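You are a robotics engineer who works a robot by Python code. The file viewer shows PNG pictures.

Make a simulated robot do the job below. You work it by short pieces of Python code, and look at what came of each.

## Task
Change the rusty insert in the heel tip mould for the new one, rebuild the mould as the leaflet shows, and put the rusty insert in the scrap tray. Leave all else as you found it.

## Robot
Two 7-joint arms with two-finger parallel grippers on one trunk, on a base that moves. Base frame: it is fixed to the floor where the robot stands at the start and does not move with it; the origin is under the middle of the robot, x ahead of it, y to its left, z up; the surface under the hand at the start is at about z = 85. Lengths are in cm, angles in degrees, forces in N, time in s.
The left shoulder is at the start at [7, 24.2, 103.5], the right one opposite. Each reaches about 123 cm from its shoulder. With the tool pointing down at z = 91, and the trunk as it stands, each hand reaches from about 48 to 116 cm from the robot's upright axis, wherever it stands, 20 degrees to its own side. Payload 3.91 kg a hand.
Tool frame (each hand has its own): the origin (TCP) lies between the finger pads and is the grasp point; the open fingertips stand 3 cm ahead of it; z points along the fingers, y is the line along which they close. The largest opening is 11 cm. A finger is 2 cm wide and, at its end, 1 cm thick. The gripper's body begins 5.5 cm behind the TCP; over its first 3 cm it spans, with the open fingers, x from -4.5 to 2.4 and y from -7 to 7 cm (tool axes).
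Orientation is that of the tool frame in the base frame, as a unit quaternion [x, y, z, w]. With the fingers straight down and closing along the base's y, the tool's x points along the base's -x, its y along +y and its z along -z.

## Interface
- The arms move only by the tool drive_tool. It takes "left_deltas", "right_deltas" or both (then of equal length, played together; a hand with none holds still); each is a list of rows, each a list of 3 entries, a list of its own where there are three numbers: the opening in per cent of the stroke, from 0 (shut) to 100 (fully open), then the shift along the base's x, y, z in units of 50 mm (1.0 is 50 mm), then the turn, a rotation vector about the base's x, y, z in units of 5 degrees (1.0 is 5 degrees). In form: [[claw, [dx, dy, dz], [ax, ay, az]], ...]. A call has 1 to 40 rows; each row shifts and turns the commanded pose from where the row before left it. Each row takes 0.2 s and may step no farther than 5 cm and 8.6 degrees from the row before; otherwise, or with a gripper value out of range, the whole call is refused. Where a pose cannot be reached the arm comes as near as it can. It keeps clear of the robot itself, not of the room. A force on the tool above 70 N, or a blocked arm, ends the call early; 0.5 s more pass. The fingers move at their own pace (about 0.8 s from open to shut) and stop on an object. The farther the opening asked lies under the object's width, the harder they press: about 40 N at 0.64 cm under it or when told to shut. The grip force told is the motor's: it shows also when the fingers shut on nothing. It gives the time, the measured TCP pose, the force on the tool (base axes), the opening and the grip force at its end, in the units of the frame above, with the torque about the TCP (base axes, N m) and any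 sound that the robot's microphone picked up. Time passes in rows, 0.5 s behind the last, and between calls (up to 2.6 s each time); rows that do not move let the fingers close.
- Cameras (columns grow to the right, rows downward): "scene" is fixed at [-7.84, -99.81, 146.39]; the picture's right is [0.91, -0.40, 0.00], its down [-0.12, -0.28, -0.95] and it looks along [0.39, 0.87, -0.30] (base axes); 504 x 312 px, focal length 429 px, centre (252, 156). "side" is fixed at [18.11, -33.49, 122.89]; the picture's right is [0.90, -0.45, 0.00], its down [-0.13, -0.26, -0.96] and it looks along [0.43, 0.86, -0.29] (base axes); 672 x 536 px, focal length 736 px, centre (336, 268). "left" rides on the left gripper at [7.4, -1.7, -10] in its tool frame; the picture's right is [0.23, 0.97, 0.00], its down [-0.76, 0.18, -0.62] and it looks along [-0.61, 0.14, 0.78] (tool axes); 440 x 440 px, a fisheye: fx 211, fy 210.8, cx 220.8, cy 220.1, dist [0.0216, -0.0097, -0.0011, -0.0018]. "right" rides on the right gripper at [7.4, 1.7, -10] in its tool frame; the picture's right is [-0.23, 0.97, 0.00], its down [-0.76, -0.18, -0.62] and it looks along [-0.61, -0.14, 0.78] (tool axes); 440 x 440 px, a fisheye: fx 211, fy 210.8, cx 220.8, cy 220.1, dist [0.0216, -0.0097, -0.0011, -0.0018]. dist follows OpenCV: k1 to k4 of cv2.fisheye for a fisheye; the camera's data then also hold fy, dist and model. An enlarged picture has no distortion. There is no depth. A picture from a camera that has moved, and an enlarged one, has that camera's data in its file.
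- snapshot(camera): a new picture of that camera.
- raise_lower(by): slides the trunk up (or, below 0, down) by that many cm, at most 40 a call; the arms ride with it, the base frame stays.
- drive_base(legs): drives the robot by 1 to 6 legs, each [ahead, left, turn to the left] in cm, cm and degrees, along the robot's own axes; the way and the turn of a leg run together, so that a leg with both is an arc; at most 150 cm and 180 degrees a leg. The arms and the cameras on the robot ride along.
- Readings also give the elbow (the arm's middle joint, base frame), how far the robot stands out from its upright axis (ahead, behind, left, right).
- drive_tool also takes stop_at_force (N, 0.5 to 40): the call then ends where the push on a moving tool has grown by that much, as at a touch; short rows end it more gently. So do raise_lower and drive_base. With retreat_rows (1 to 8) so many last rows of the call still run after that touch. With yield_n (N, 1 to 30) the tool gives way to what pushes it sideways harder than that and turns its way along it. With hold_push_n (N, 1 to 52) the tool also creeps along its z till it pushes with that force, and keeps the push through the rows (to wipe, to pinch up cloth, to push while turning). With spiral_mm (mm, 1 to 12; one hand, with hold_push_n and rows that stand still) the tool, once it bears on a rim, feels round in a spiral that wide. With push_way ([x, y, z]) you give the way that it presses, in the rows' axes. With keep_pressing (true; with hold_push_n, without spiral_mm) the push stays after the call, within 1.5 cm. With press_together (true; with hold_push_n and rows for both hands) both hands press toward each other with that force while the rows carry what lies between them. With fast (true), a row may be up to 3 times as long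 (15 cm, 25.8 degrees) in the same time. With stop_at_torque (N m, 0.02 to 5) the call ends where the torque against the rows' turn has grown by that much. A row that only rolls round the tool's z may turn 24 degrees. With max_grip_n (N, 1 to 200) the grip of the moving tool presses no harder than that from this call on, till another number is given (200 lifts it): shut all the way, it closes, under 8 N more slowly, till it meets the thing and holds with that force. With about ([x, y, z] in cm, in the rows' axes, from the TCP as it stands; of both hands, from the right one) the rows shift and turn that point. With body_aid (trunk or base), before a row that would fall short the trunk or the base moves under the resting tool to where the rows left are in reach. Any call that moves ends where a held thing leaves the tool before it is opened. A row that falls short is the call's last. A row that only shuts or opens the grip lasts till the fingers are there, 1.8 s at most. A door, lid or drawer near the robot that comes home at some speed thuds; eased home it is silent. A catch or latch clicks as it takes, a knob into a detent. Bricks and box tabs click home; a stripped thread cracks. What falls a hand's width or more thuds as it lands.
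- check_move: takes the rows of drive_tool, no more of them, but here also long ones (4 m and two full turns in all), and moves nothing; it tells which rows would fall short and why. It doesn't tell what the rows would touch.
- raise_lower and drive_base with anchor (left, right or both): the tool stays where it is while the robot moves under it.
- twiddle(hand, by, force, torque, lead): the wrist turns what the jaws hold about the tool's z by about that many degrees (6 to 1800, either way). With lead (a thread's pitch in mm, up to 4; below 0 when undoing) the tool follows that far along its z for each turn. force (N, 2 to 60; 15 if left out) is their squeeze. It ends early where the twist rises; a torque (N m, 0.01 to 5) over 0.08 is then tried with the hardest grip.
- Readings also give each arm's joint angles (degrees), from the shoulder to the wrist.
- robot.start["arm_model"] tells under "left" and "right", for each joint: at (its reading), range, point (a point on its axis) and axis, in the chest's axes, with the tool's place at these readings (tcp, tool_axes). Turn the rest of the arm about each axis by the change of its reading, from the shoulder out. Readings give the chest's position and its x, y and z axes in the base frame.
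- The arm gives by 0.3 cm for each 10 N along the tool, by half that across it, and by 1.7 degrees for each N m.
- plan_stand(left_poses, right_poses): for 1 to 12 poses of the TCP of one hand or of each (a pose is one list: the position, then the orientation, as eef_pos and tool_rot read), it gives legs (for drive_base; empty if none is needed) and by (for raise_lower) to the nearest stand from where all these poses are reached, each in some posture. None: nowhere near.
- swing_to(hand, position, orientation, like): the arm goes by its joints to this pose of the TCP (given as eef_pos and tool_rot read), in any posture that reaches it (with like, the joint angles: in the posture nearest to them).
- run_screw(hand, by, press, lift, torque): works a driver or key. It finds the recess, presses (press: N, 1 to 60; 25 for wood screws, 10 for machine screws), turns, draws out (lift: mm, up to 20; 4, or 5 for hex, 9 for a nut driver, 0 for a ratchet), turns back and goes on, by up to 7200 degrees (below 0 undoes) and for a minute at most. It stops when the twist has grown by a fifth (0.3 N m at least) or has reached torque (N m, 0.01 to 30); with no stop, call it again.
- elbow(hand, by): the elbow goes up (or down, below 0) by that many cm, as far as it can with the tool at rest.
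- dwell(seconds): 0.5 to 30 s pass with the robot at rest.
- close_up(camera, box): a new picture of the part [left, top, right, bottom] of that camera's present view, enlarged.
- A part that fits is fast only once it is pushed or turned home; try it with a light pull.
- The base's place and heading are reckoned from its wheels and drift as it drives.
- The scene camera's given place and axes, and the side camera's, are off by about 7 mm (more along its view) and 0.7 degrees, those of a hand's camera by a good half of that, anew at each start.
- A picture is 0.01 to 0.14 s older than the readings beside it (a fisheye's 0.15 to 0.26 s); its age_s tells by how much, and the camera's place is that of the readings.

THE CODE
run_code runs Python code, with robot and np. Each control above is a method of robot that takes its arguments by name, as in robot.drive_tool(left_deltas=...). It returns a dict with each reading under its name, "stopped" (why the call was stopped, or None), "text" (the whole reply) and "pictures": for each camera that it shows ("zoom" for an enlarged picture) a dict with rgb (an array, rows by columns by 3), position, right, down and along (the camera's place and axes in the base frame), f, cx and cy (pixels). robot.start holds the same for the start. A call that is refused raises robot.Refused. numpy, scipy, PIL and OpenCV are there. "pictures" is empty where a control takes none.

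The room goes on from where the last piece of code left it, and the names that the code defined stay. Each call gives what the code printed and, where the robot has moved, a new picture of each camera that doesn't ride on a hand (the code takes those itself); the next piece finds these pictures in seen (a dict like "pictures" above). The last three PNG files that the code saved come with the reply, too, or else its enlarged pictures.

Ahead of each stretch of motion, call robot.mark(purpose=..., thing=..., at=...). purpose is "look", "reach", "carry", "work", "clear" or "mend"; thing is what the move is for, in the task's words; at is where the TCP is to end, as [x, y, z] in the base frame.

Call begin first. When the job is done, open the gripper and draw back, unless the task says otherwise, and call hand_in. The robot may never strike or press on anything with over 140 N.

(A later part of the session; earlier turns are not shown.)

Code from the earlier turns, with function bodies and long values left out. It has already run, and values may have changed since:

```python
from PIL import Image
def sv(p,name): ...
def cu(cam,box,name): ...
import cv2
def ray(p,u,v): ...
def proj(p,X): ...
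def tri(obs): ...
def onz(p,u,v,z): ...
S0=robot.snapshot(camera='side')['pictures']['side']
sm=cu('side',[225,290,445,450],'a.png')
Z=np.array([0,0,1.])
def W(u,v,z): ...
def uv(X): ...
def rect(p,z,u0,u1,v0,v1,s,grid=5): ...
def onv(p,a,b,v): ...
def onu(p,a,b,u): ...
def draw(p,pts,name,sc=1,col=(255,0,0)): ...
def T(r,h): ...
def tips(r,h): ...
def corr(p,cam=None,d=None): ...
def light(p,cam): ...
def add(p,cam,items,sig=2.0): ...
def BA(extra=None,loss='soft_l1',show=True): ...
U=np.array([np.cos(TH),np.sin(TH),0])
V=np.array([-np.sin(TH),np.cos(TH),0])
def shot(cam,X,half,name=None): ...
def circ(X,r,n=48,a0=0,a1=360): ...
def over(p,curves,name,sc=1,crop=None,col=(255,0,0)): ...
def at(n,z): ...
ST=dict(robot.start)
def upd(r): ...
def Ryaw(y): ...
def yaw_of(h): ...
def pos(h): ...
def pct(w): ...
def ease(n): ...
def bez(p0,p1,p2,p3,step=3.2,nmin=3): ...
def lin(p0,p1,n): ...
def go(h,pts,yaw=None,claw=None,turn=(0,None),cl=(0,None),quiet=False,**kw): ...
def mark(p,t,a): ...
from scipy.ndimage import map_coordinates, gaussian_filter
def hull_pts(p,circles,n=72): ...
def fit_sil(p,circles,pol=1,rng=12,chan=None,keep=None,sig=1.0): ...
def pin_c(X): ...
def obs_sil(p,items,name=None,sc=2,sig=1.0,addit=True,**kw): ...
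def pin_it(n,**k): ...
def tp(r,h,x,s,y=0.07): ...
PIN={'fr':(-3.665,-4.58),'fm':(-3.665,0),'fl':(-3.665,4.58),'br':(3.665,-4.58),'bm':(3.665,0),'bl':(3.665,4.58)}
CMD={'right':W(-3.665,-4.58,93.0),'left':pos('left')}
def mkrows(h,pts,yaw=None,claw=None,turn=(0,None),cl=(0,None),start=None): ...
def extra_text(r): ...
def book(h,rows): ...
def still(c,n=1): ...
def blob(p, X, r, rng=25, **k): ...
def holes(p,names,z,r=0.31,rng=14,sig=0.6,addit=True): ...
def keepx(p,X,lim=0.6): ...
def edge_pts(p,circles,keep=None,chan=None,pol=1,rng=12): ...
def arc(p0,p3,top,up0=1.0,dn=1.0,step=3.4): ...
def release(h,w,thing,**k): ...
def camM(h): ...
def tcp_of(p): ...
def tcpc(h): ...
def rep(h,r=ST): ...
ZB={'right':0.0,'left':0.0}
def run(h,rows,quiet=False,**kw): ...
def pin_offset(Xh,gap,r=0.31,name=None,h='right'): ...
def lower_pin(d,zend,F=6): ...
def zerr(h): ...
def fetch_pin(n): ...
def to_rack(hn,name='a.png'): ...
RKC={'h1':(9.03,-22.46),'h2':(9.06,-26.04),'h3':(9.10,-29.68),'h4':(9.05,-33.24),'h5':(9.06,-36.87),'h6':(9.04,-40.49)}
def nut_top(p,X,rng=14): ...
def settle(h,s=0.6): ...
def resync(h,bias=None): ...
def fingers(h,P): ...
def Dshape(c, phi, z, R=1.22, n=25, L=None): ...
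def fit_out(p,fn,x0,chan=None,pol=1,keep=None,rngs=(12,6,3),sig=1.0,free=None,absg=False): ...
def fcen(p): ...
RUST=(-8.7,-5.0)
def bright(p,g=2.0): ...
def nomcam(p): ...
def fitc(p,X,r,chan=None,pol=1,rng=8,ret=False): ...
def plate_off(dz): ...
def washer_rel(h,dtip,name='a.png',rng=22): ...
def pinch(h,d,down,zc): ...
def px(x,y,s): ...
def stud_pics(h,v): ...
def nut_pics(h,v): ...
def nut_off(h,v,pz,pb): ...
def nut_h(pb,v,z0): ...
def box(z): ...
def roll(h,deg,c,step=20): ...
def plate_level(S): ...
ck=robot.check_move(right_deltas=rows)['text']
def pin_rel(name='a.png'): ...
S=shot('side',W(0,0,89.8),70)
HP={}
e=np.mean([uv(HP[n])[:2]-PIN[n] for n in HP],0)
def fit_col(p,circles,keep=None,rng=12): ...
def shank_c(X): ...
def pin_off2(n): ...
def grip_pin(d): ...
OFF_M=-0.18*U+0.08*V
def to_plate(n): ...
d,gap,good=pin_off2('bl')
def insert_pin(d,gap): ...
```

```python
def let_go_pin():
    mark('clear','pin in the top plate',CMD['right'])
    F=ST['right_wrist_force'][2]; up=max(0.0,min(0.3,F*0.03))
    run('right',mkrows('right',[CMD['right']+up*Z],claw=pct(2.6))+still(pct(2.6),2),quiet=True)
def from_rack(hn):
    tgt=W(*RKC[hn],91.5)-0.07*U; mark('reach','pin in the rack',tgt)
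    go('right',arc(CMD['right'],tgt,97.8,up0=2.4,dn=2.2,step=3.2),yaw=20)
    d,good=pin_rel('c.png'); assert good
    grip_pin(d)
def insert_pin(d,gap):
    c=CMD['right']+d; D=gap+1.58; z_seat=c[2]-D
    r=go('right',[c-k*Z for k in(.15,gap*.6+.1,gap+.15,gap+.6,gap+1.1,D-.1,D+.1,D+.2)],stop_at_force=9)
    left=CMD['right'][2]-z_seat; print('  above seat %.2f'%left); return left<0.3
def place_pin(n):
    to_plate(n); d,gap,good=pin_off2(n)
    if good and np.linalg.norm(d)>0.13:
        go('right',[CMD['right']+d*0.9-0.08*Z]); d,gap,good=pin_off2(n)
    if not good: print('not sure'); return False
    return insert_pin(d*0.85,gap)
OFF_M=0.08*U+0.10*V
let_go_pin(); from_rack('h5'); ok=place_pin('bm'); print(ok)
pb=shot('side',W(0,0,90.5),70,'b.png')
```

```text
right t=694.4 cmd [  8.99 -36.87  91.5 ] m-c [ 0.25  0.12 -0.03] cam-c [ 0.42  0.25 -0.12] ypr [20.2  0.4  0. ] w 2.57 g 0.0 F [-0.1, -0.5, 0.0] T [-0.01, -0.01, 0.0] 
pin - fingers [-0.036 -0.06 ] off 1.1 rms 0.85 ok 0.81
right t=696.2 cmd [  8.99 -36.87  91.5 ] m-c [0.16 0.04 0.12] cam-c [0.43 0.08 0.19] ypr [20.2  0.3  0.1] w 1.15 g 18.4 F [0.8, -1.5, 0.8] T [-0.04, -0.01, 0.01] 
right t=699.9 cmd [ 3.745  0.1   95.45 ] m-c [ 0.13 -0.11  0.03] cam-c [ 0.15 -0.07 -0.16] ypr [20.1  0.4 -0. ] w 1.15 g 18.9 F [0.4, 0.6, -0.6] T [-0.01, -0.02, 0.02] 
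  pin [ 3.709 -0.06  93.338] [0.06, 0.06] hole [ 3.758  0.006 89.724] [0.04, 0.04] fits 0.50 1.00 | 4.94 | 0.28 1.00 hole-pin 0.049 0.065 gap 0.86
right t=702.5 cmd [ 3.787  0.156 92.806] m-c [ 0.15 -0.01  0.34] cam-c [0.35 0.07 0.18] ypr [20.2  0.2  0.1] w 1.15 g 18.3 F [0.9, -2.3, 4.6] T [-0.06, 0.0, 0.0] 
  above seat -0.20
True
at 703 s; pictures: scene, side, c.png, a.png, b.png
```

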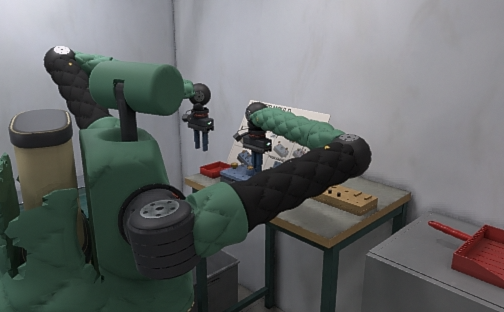

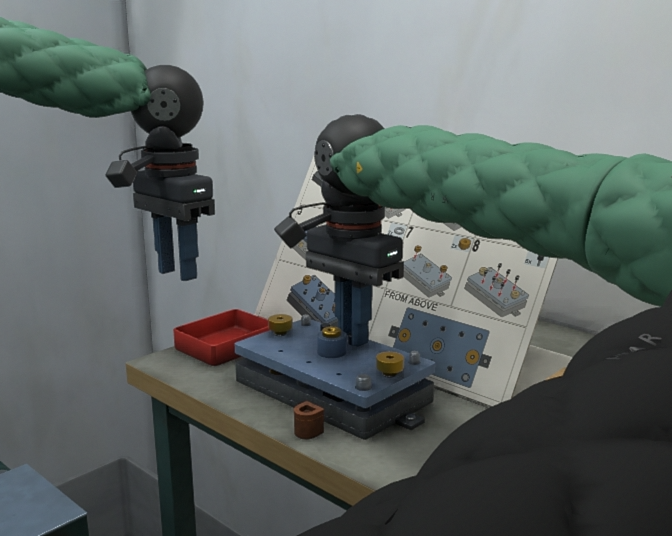

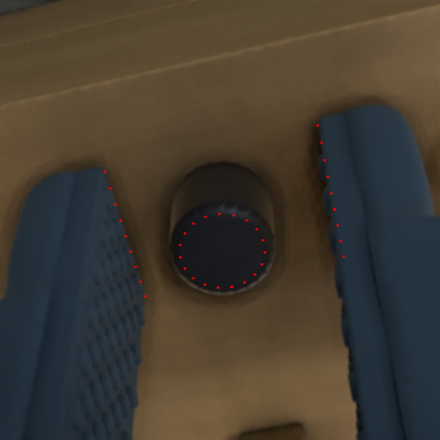

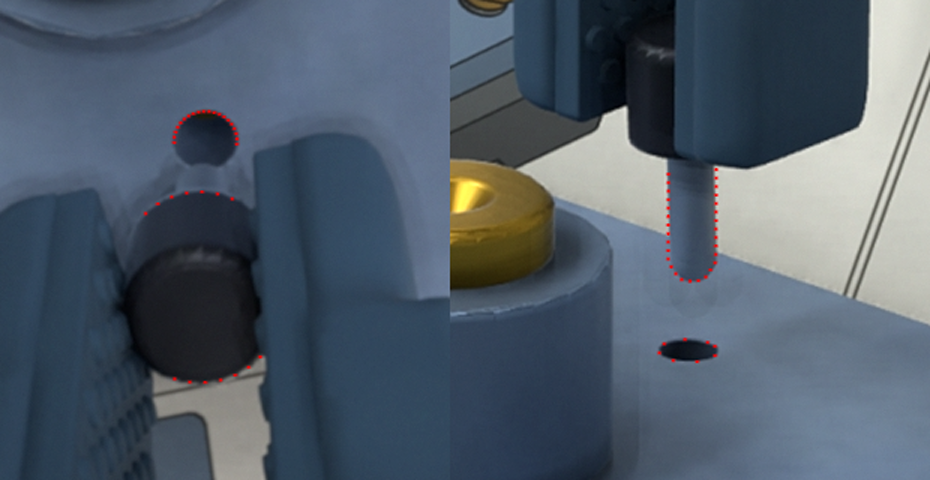

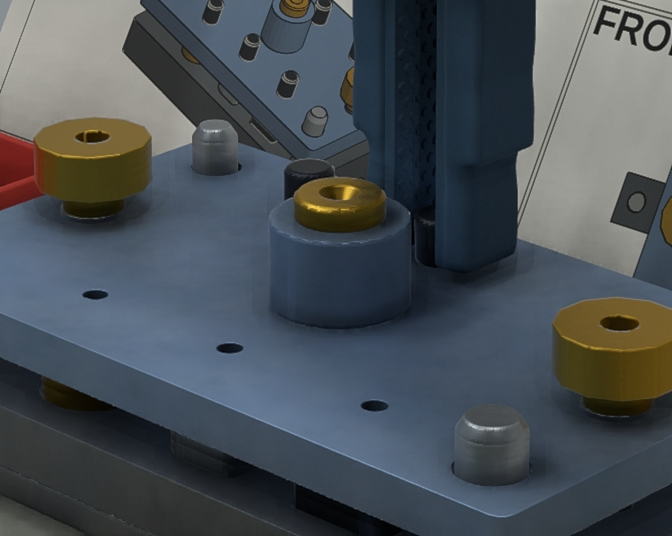

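```python
for hn,n in(('h4','br'),('h3','fl')):
    let_go_pin(); from_rack(hn); ok=place_pin(n); print(n,ok)
    if not ok: break
pb=shot('side',W(0,0,90.5),70,'b.png')
```

```text
right t=707.0 cmd [  8.98 -33.24  91.5 ] m-c [ 0.18 -0.09 -0.07] cam-c [ 0.34 -0.05  0.03] ypr [20.2  0.3  0. ] w 2.59 g 0.0 F [1.0, 0.0, 1.3] T [0.01, 0.01, -0.01] 
pin - fingers [0.061 0.091] off 0.8 rms 0.94 ok 0.82
right t=709.3 cmd [  9.041 -33.149  91.5  ] m-c [0.16 0.   0.05] cam-c [ 0.17 -0.09 -0.08] ypr [20.2  0.3  0. ] w 1.18 g 16.9 F [1.1, -1.1, 1.7] T [-0.05, -0.06, -0.01] 
right t=712.5 cmd [ 3.745 -4.48  95.45 ] m-c [ 0.21 -0.07 -0.09] cam-c [ 0.3  -0.03 -0.09] ypr [20.3  0.2  0.1] w 1.15 g 19.5 F [0.7, -0.4, 0.2] T [0.0, -0.03, -0.02] 
  pin [ 4.016 -4.566 93.392] [0.05, 0.05] hole [ 3.908 -4.517 89.703] [0.05, 0.05] fits 0.57 1.00 | 5.78 | 0.15 1.00 hole-pin -0.108 0.049 gap 0.94
right t=715.0 cmd [ 3.653 -4.438 92.731] m-c [0.15 0.08 0.11] cam-c [ 0.17 -0.1   0.06] ypr [20.1  0.2 -0. ] w 1.15 g 19.7 F [0.8, -2.4, 1.5] T [-0.07, -0.06, -0.02] 
  above seat -0.20
br True
right t=719.1 cmd [  9.03 -29.68  91.5 ] m-c [0.23 0.   0.03] cam-c [0.32 0.08 0.08] ypr [20.2  0.2 -0.1] w 2.55 g 0.0 F [0.2, 0.5, 1.1] T [0.01, 0.03, -0.01] 
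pin - fingers [0.027 0.072] off 0.6 rms 0.85 ok 0.81
right t=721.2 cmd [  9.03 -29.68  91.5 ] m-c [0.21 0.03 0.04] cam-c [0.3  0.11 0.09] ypr [20.2  0.2  0. ] w 1.19 g 16.6 F [-0.8, 0.3, 1.5] T [0.02, 0.0, -0.04] 
right t=725.0 cmd [-3.585  4.68  95.45 ] m-c [ 0.32 -0.    0.04] cam-c [0.29 0.13 0.1 ] ypr [20.3  0.2  0.2] w 1.16 g 19.3 F [0.6, 1.3, -0.4] T [0.03, -0.01, 0.02] 
  pin [-3.36   4.709 93.471] [0.0, 0.0] hole [-3.525  4.68  89.71 ] [0.01, 0.01] fits 0.31 1.00 | 3.26 | 0.17 1.00 hole-pin -0.165 -0.028 gap 1.01
right t=726.2 cmd [-3.734  4.655 95.37 ] m-c [ 0.35 -0.05 -0.01] cam-c [0.32 0.06 0.  ] ypr [20.3  0.3  0.2] w 1.16 g 19.6 F [0.3, -0.5, 0.5] T [-0.03, -0.02, -0.02] 
  pin [-3.516  4.635 93.305] [0.01, 0.01] hole [-3.547  4.643 89.733] [0.0, 0.0] fits 0.33 1.00 | 2.94 | 0.19 1.00 hole-pin -0.031 0.008 gap 0.82
right t=728.8 cmd [-3.76   4.661 92.768] m-c [0.16 0.01 0.22] cam-c [0.38 0.07 0.18] ypr [20.3  0.3  0.3] w 1.16 g 19.8 F [2.7, -1.5, 4.6] T [-0.08, -0.06, -0.02] 
  above seat -0.20
fl True
at 729 s; pictures: scene, side, c.png, a.png, b.png
```

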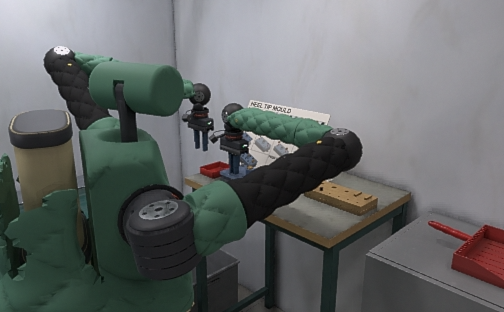

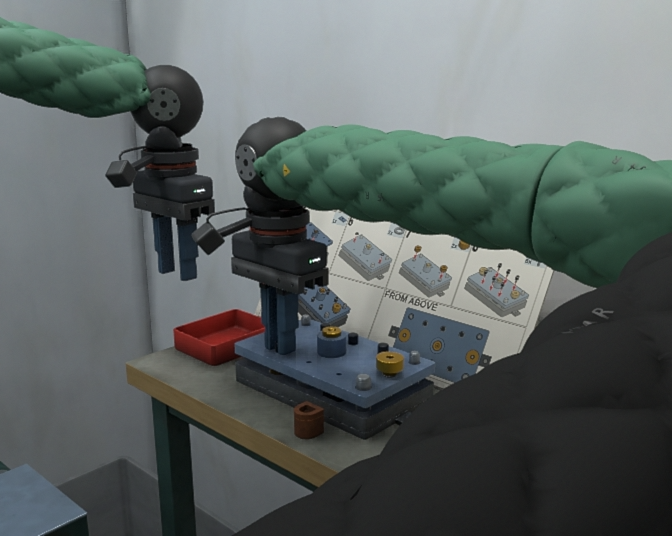

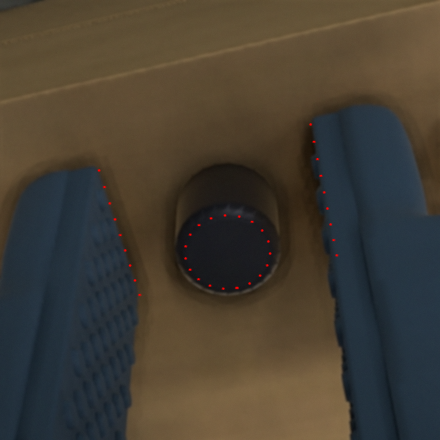

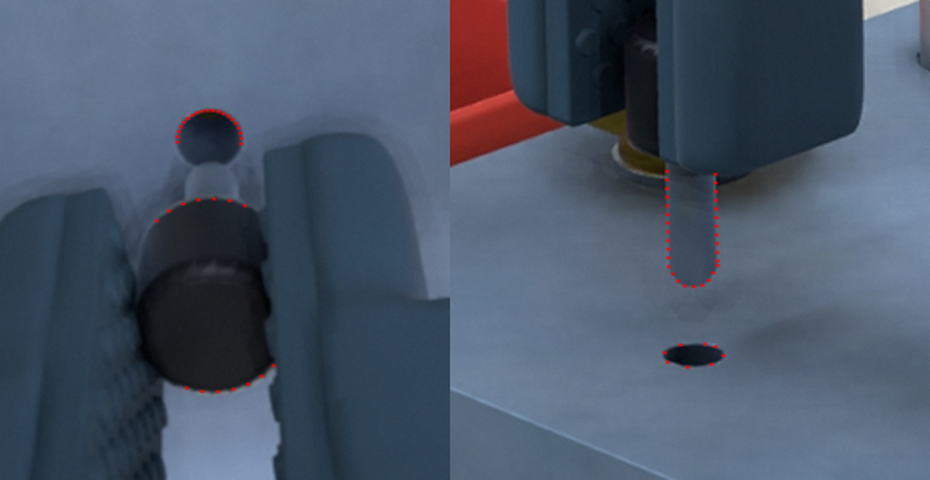

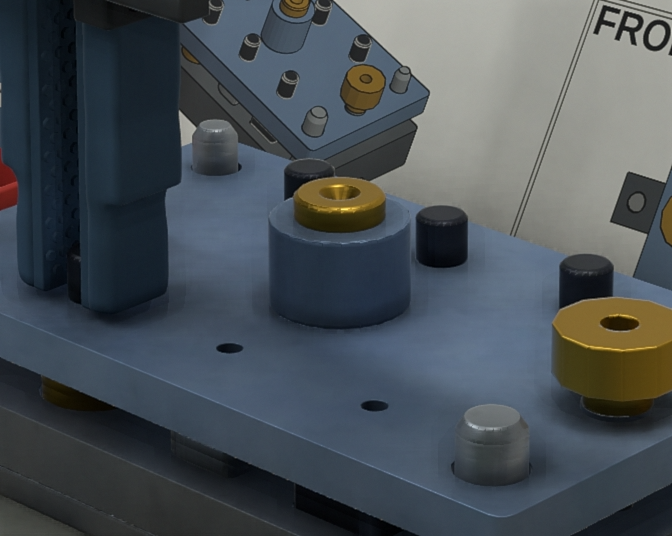

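```python
OFF_M=-0.03*U+0.08*V
for hn,n in(('h2','fm'),('h1','fr')):
    let_go_pin(); from_rack(hn); ok=place_pin(n); print(n,ok)
    if not ok: break
pb=shot('side',W(0,0,90.5),70,'b.png')
```

```text
right t=733.1 cmd [  8.99 -26.04  91.5 ] m-c [ 0.14 -0.08  0.06] cam-c [0.27 0.02 0.12] ypr [20.2  0.3  0.1] w 2.56 g 0.0 F [0.1, -0.1, -0.6] T [0.02, 0.02, -0.02] 
pin - fingers [0.119 0.042] off 0.7 rms 0.88 ok 0.81
right t=735.2 cmd [  9.109 -25.998  91.5  ] m-c [-0.01  0.04  0.  ] cam-c [ 0.24 -0.02 -0.11] ypr [20.3  0.3 -0. ] w 1.17 g 16.7 F [-2.5, -1.5, -0.5] T [-0.11, 0.1, 0.02] 
right t=738.5 cmd [-3.695  0.08  95.45 ] m-c [ 0.17 -0.08  0.21] cam-c [ 0.18 -0.02  0.09] ypr [20.2  0.3  0. ] w 1.19 g 20.1 F [0.4, -0.6, -0.2] T [-0.03, 0.0, 0.02] 
  pin [-3.636  0.012 93.735] [0.01, 0.01] hole [-3.582  0.009 89.755] [0.01, 0.01] fits 0.48 1.00 | 3.96 | 0.20 1.00 hole-pin 0.055 -0.003 gap 1.23
not sure
fm False
at 739 s; pictures: scene, side, c.png, a.png, b.png
```

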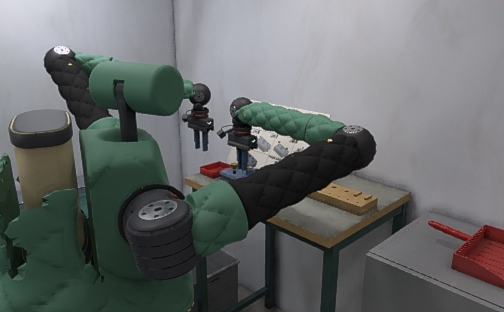

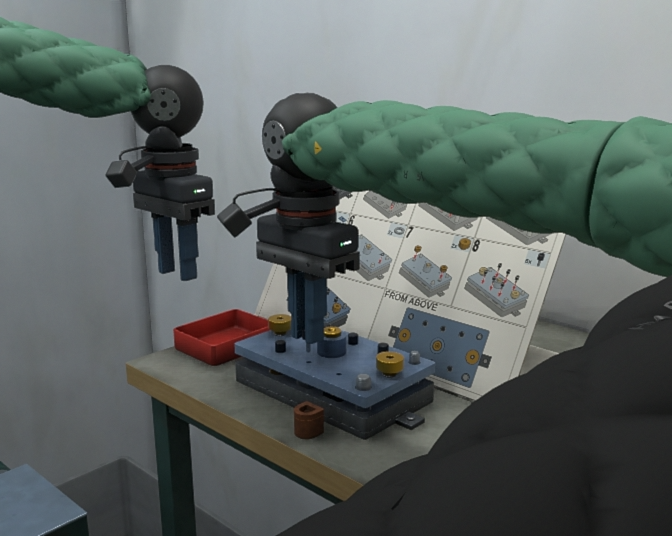

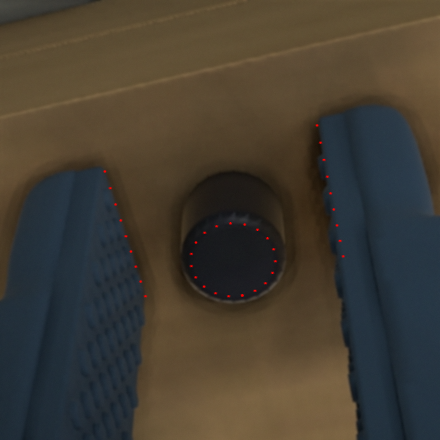

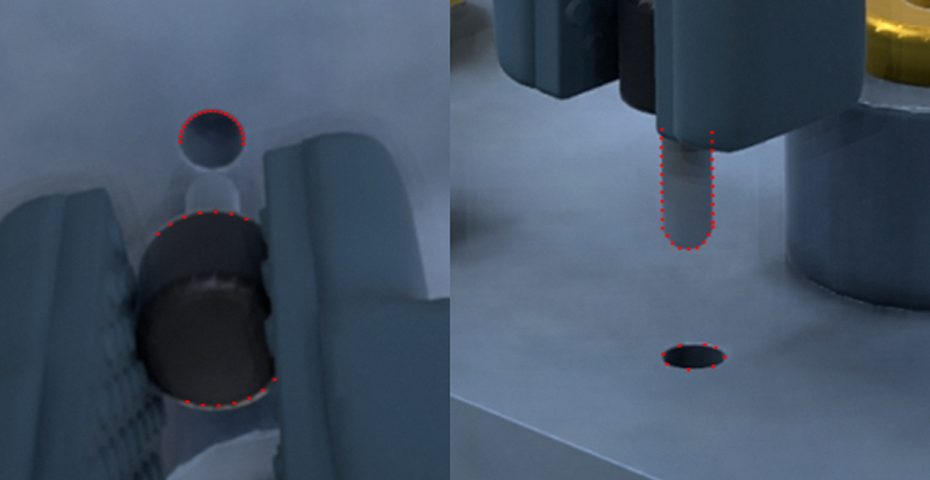

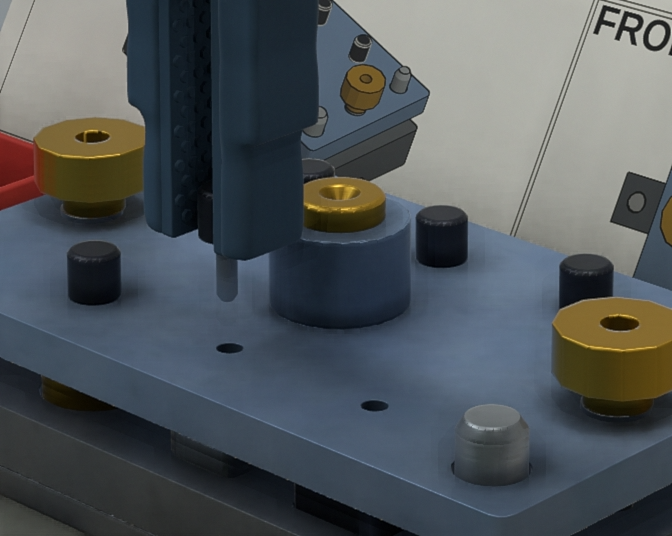

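```python
ok=insert_pin(0.055*U,1.23); print(ok)
if ok:
    let_go_pin(); from_rack('h1'); to_plate('fr'); d,gap,good=pin_off2('fr')
    good=good or (1.2<=gap<1.35 and np.linalg.norm(d)<0.13)
    if good and np.linalg.norm(d)>0.13:
        go('right',[CMD['right']+d*0.9-0.12*Z]); d,gap,good=pin_off2('fr')
    if good: ok=insert_pin(d*0.85,gap)
    print('fr',good,ok)
pb=shot('side',W(0,0,90.5),70,'b.png')
```

```text
right t=741.6 cmd [-3.64   0.08  92.779] m-c [0.1  0.01 0.02] cam-c [0.26 0.03 0.02] ypr [20.2  0.3 -0.1] w 1.19 g 19.2 F [-0.5, 0.9, 2.9] T [0.03, 0.0, -0.01] STOP: stopped in row 8 (right hand): the force on the tool changed by as much as was asked; the commanded pose now lies on the row's line, as far along as the tool got
  above seat 0.14
True
right t=745.7 cmd [  8.96 -22.46  91.5 ] m-c [ 0.17 -0.01  0.01] cam-c [0.33 0.04 0.07] ypr [20.3  0.4 -0. ] w 2.58 g 0.0 F [-0.2, 0.5, -0.4] T [0.01, 0.01, 0.01] 
pin - fingers [-0.027 -0.023] off 1.0 rms 0.83 ok 0.82
right t=747.8 cmd [  8.96 -22.46  91.5 ] m-c [0.17 0.02 0.1 ] cam-c [0.27 0.05 0.1 ] ypr [20.3  0.5  0. ] w 1.18 g 16.1 F [0.5, 0.3, 0.2] T [0.01, -0.05, 0.07] 
right t=750.6 cmd [-3.695 -4.5   95.45 ] m-c [ 0.06 -0.05  0.06] cam-c [ 0.11  0.11 -0.  ] ypr [20.2  0.4  0. ] w 1.17 g 19.9 F [-0.4, -1.1, 0.2] T [-0.03, -0.03, 0.0] 
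  pin [-3.655 -4.499 93.507] [0.0, 0.0] hole [-3.594 -4.559 89.736] [0.01, 0.01] fits 0.43 1.00 | 3.36 | 0.14 1.00 hole-pin 0.061 -0.060 gap 1.02
right t=753.1 cmd [-3.643 -4.551 92.649] m-c [ 0.15 -0.05  0.32] cam-c [0.36 0.1  0.26] ypr [20.3  0.2  0.1] w 1.17 g 20.1 F [-1.1, 0.2, 7.6] T [0.04, 0.01, 0.01] 
  above seat -0.20
fr True True
at 753 s; pictures: scene, side, c.png, a.png, b.png
```

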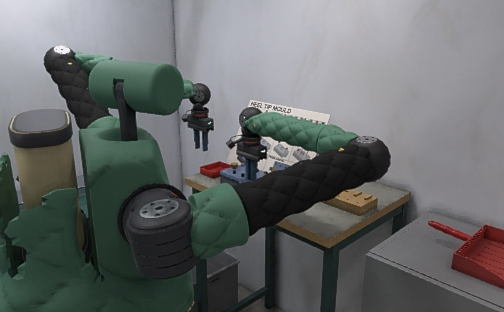

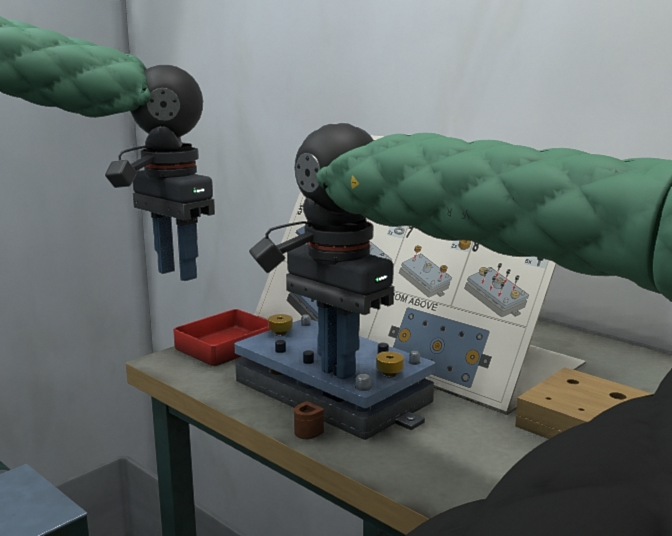

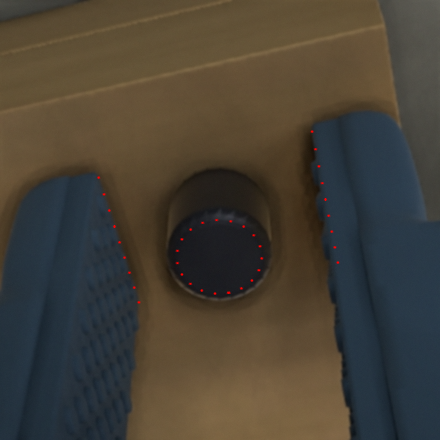

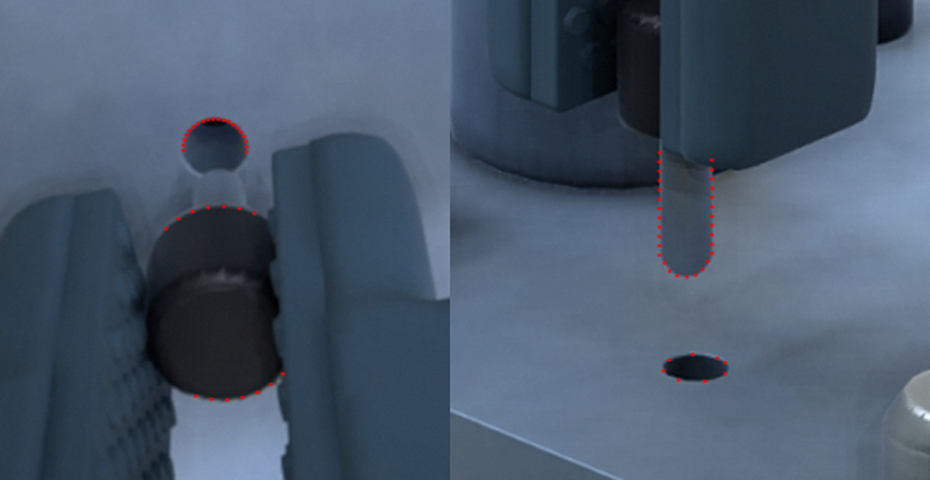

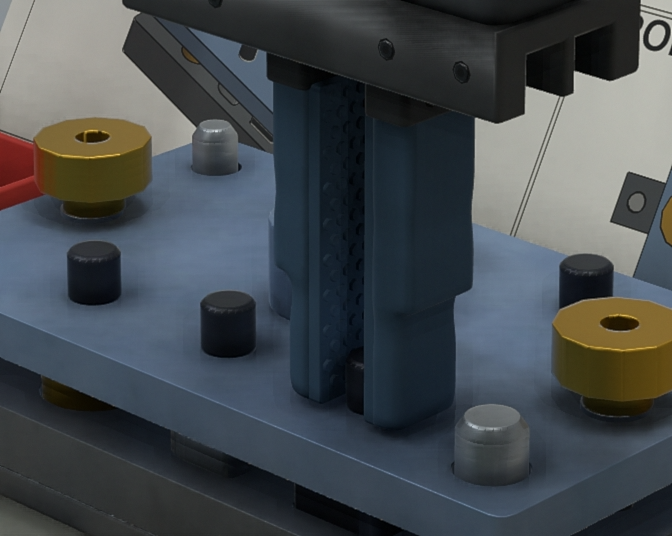

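```python
let_go_pin()
tgt=W(-1,-27,103); mark('clear','rebuilt mould',tgt); p0=CMD['right']
go('right',[p0+0.7*Z,p0+2.0*Z]+bez(p0+2.0*Z,p0+8*Z,tgt+8*V,tgt,3.0),yaw=20,claw=100,cl=(5,None))
settle('right',0.5)
sm2=corr(robot.close_up(camera='side',box=[225,290,445,450])['pictures']['zoom'],'side'); sm1=corr(sm,'side')
Image.fromarray(np.vstack([sm1['rgb'][60:500],sm2['rgb'][60:500]]).astype('uint8')).save('a.png')
for n in('fr','fm','fl','bm'):
    o=[fit_sil(p_,pin_c(W(*PIN[n],90.94)),rng=8)[0] for p_ in(sm1,sm2)]; print(n,'px now - start',(o[1]-o[0]).round(1))
pr=shot('side',W(*RUST,86.5),56)
x,md,fr=fit_out(pr,lambda x:Dshape(x[:2],x[2],87.70,x[3]),[-8.9,-5.05,0,1.28],chan=[1,0,-1],pol=-1,rngs=(8,4,2),free=[0,1,2]); print(x,md,fr)
over(pr,[Dshape(x[:2],x[2],87.70,1.28)],'b.png',1)
tgt=W(-8.6,-5.0,89.5)
pts=bez(CMD['left'],CMD['left']+(tgt-CMD['left'])*[.4,.4,0],tgt+9*Z,tgt+2*Z,3.0)+[tgt+.7*Z,tgt]
print(robot.check_move(left_deltas=mkrows('left',pts,yaw=20))['text'],ST['left_joint angles'])
```

```text
right t=756.8 cmd [ -1. -27. 103.] m-c [-0.1  -0.22  0.04] cam-c [ 0.03 -0.15  0.01] ypr [20.3  0.3  0.3] w 10.97 g 0.0 F [-0.5, 0.3, -0.9] T [0.02, 0.0, 0.02] 
fr px now - start [ 1.  -0.7]
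fm px now - start [ 0.  -0.9]
fl px now - start [ 0.5 -0.2]
bm px now - start [-0.3 -0.6]
[-8.844 -4.873 -0.781  1.28 ] 0.5350083066253435 1.0
every row is in reach [33.5, 125.5, -34.7, 132.5, 114.7, -73.7, 38.8]
at 757 s; pictures: scene, side, a.png, b.png
```

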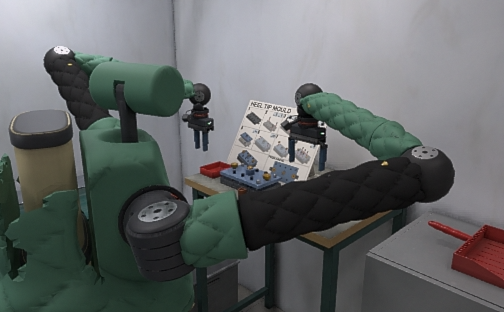

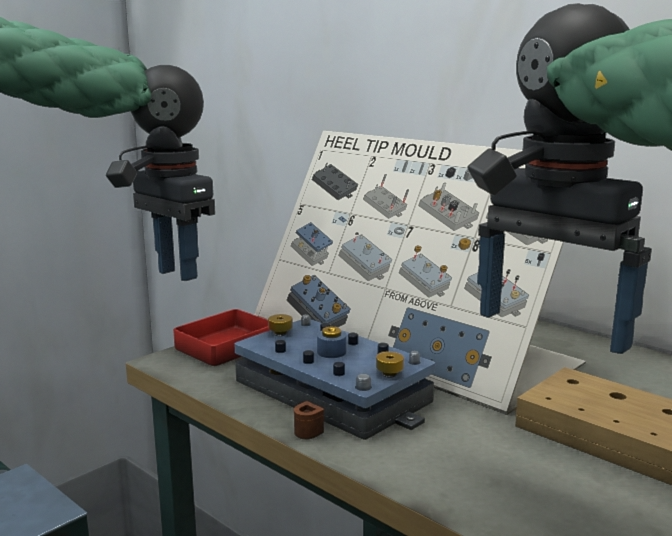

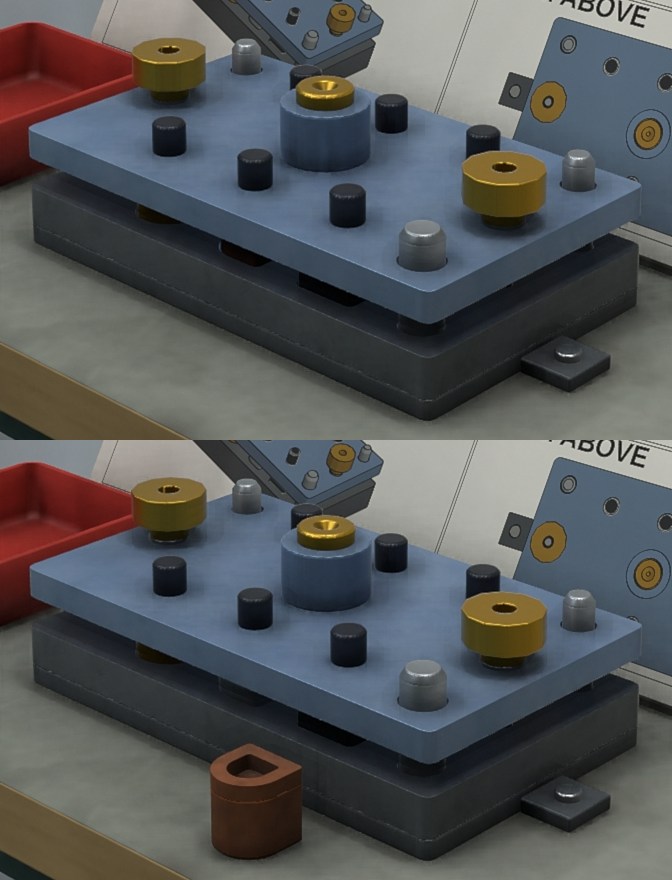

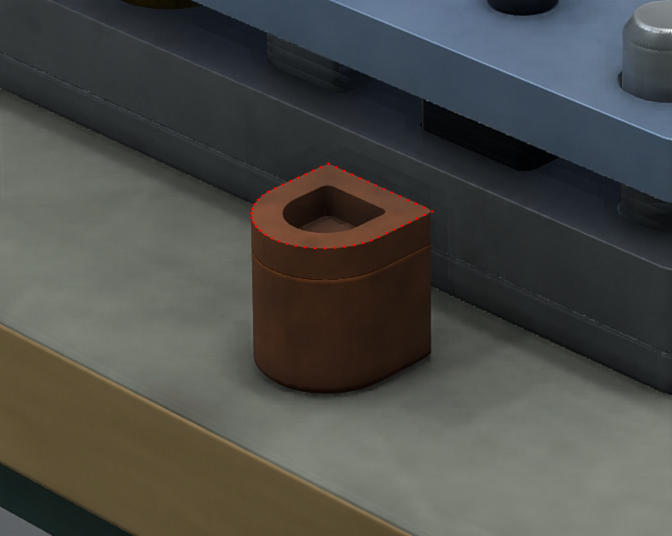

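```python
mark('reach','rusty insert',tgt)
go('left',pts,yaw=20,claw=pct(4.0),cl=(0,5))
settle('left',0.5)
pz=shot('left',pos('left')-2*Z,45); t=fcen(pz); zt=t[2]-(89.65-87.7)
x,md,fr=fit_out(pz,lambda x:Dshape(x[:2],x[2],zt,x[3]),[uv(t)[0]-0.15,uv(t)[1],0,1.28],chan=[1,0,-1],pol=-1,rngs=(20,8,3),free=[0,1,2],keep=lambda Q,N:N[:,1]>-0.3)
rel=x[:2]-uv(t)[:2]; print(x,md,fr,rel); over(pz,[Dshape(x[:2],x[2],zt,x[3])]+fingers('left',t),'a.png',1.2)
assert abs(rel[1])<0.4 and abs(rel[0]+0.15)<0.5
run('left',(mkrows('left',[CMD['left']+rel[1]*V],claw=pct(3.4)) if abs(rel[1])>0.12 else [])+still(0),max_grip_n=25)
assert 2.35<ST['left_width']<2.75
tgt=W(0.3,19.25,90.6); mark('carry','rusty insert to the scrap tray',tgt-0.9*Z); p0=CMD['left']
pts=[p0+0.6*Z,p0+2*Z]+bez(p0+2*Z,p0+10*Z+3*V,tgt+9*Z-2*U,tgt+3*Z,2.8)+[tgt+1.2*Z,tgt]
print([uv(q).round(1).tolist() for q in pts])
for q in pts:
    a_=uv(q)
    if a_[0]>-7.5 and a_[1]<12: assert a_[2]-4.6>92.6
ck=robot.check_move(left_deltas=mkrows('left',pts,yaw=20))['text']; assert 'every row' in ck
go('left',pts,yaw=20)
ZB['left']=0.15
r=go('left',[CMD['left']-k*Z for k in(.3,.6,.85,1.1,1.3,1.45)],stop_at_force=4)
pz=shot('left',pos('left')-3*Z,90,'b.png'); pb=shot('side',W(0,19.2,87),70,'c.png')
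```

```text
left t=760.6 cmd [-8.6 -5.  89.5] m-c [-0.18 -0.03  0.14] cam-c [-0.32  0.01  0.15] ypr [20.2 -0.  -0.2] w 3.98 g 0.0 F [0.1, 0.4, 0.7] T [-0.06, 0.0, -0.01] 
[-8.62  -4.97  -0.508  1.28 ] 0.37561186212523184 0.6078431372549019 [-0.015  0.101]
left t=762.5 cmd [-8.6 -5.  89.5] m-c [-0.11  0.1   0.09] cam-c [-0.21  0.01 -0.03] ypr [20.3  0.3 -0.1] w 2.57 g 24.9 F [-1.2, -0.1, 2.1] T [-0.01, -0.02, 0.04] 
[[-8.6, -5.0, 90.1], [-8.6, -5.0, 91.5], [-8.6, -4.4, 92.6], [-8.3, -3.2, 94.0], [-7.8, -1.2, 95.4], [-7.1, 1.3, 96.5], [-6.2, 4.2, 97.3], [-5.2, 7.3, 97.7], [-4.2, 10.3, 97.8], [-3.1, 13.2, 97.6], [-2.0, 15.8, 97.0], [-1.0, 17.8, 96.0], [-0.2, 19.0, 94.7], [0.3, 19.3, 93.6], [0.3, 19.3, 91.8], [0.3, 19.3, 90.6]]
Traceback (most recent call last):
  File "code109", line 16, in <module>
    if a_[0]>-7.5 and a_[1]<12: assert a_[2]-4.6>92.6
                                       ^^^^^^^^^^^^^^
AssertionError
at 763 s; pictures: scene, side, a.png
```

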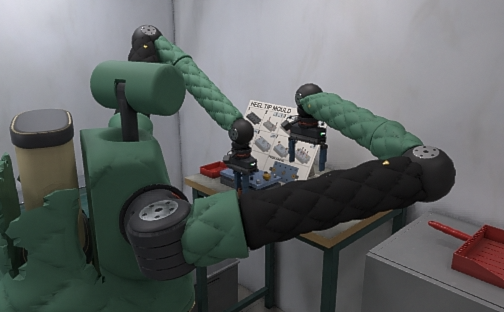

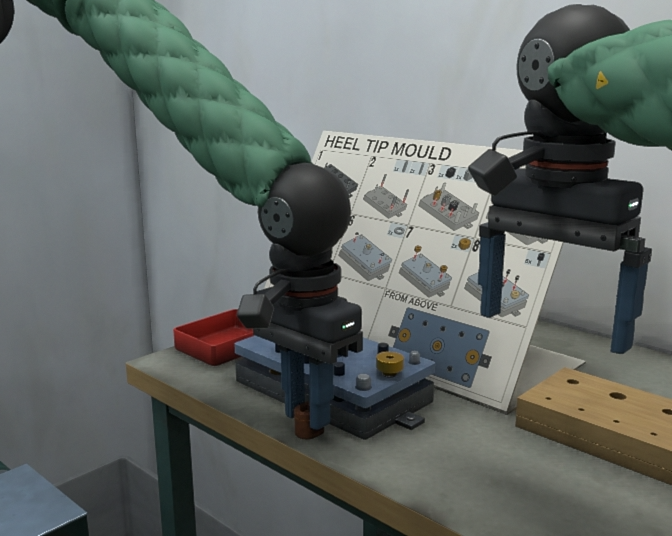

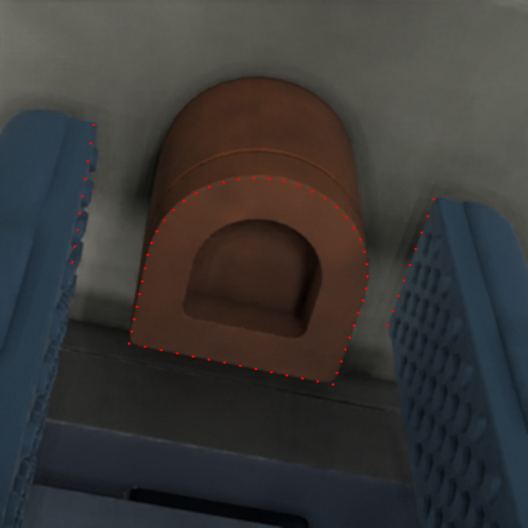

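```python
tgt=W(0.3,19.25,90.6); p0=CMD['left']
pts=[p0+0.6*Z,p0+2*Z]+bez(p0+2*Z,p0+11*Z+3*V-1*U,tgt+10*Z-4*U,tgt+3*Z,2.8)+[tgt+1.2*Z,tgt]
print([uv(q).round(1).tolist() for q in pts])
for q in pts:
    a_=uv(q)
    if a_[0]>-7.5 and a_[1]<12: assert a_[2]-4.6>92.6
ck=robot.check_move(left_deltas=mkrows('left',pts,yaw=20))['text']; assert 'every row' in ck
go('left',pts,yaw=20)
ZB['left']=0.12
r=go('left',[CMD['left']-k*Z for k in(.3,.6,.85,1.1,1.3,1.45)],stop_at_force=4)
pz=shot('left',pos('left')-3*Z,90,'b.png'); pb=shot('side',W(0,19.2,87),70,'c.png')
```

```text
[[-8.6, -5.0, 90.1], [-8.6, -5.0, 91.5], [-8.7, -4.5, 92.6], [-8.7, -3.5, 94.0], [-8.5, -1.8, 95.5], [-8.1, 0.4, 96.8], [-7.5, 3.1, 97.7], [-6.7, 6.1, 98.3], [-5.8, 9.1, 98.6], [-4.7, 12.0, 98.4], [-3.6, 14.6, 97.9], [-2.4, 16.8, 97.1], [-1.3, 18.3, 95.9], [-0.3, 19.1, 94.6], [0.3, 19.3, 93.6], [0.3, 19.3, 91.8], [0.3, 19.3, 90.6]]
left t=766.4 cmd [ 0.3  19.25 90.6 ] m-c [-0.16 -0.13  0.07] cam-c [-0.3  -0.25  0.13] ypr [20.2  0.3 -0.2] w 2.57 g 24.7 F [-0.2, -0.4, -0.8] T [0.03, 0.02, 0.0] 
left t=767.7 cmd [ 0.3   19.25  89.818] m-c [-0.07 -0.13  0.15] cam-c [-0.17 -0.21  0.09] ypr [20.2  0.3 -0.3] w 2.57 g 24.4 F [-0.6, -0.2, 0.5] T [0.0, -0.02, 0.0] STOP: stopped in row 4 (left hand): the force on the tool changed by as much as was asked; the commanded pose now lies on the row's line, as far along as the tool got
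at 768 s; pictures: scene, side, b.png, c.png
```

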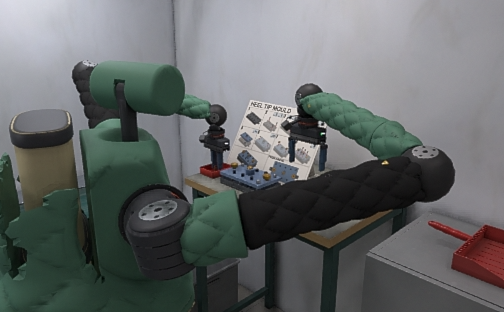

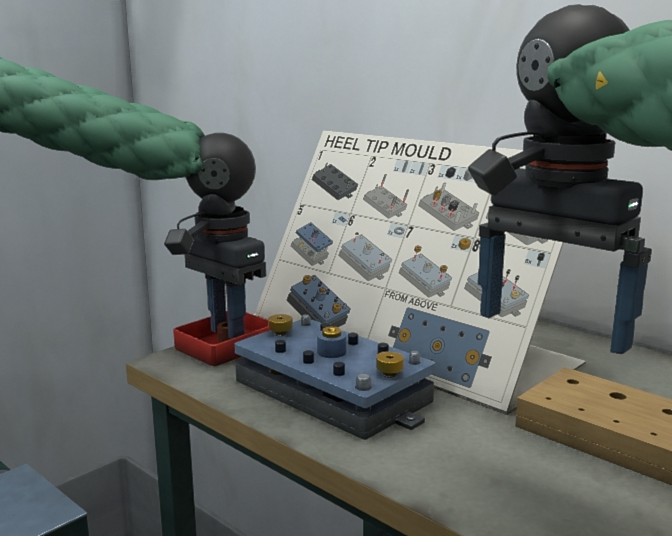

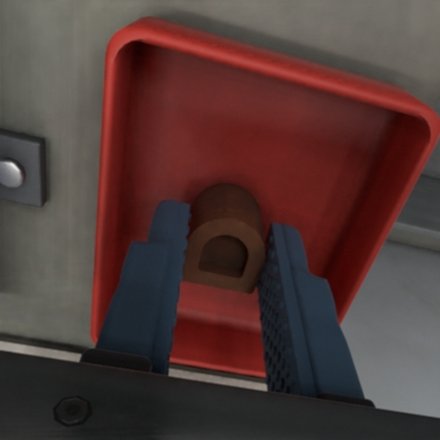

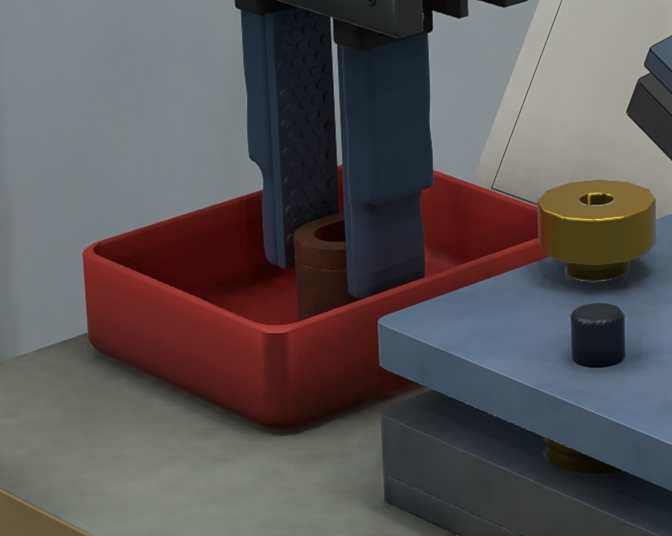

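```python
release('left',3.8,'rusty insert')
tgt=W(-1.0,23.5,103); mark('clear','rusty insert',tgt); p0=CMD['left']
go('left',[p0+0.7*Z,p0+2*Z]+bez(p0+2*Z,p0+7*Z,tgt-3*Z-1*V,tgt,2.8),yaw=20,claw=100,cl=(3,None))
settle('left',1.0)
a=shot('side',W(0,5,88),150,'a.png')
b=shot('left',W(0,10,88),110,'b.png')
Sx=robot.snapshot(camera='side')['pictures']['side']
Image.fromarray(np.vstack([S0['rgb'][290:536],Sx['rgb'][290:536]]).astype('uint8')).save('c.png')
nut_h(shot('side',W(0,8.58,90.8),56),8.58,91.8); nut_h(shot('side',W(0,-8.58,90.8),56),-8.58,91.8)
```

```text
left t=770.7 cmd [ -1.   23.5 103. ] m-c [-0.25 -0.04  0.05] cam-c [-0.1  -0.16 -0.03] ypr [20.3 -0.1 -0.2] w 11.01 g 0.1 F [0.9, -0.1, 0.4] T [-0.01, -0.01, -0.02] 
nut top z 91.79 lateral 0.04 rms 0.58 ok 0.99
nut top z 91.78 lateral 0.03 rms 0.46 ok 1.00
at 772 s; pictures: scene, side, a.png, b.png, c.png
```

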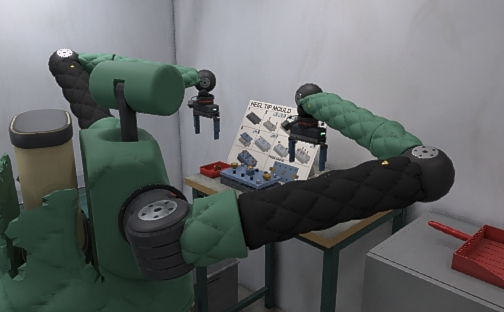

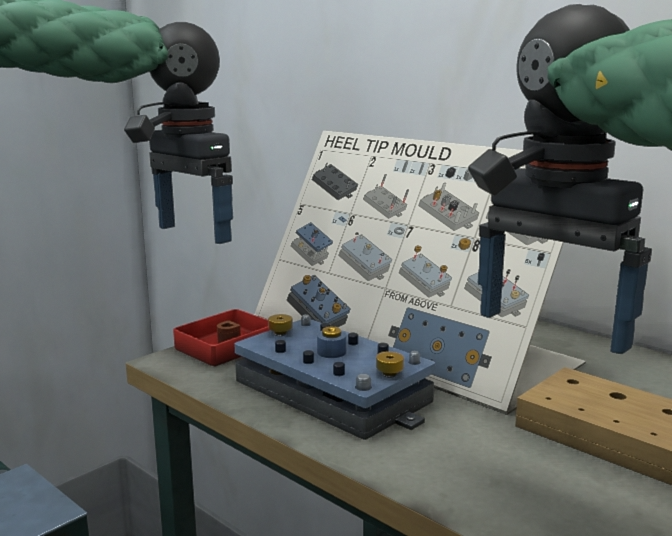

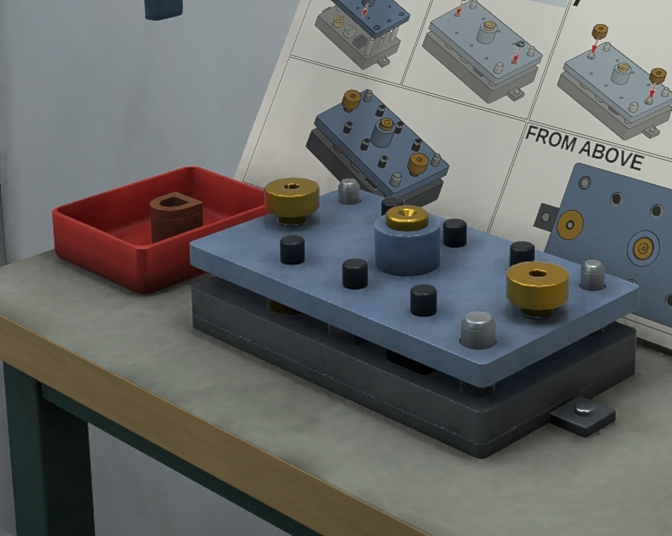

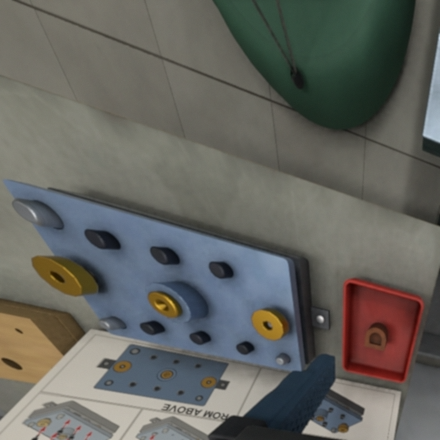

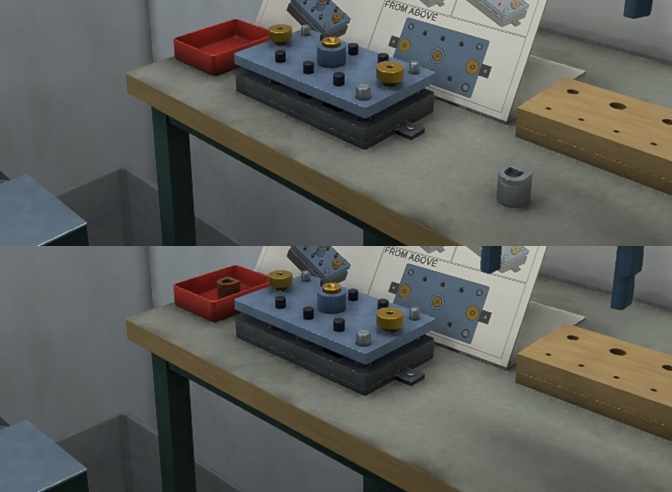

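Request:
hand_in()

```text
Handed in.
```

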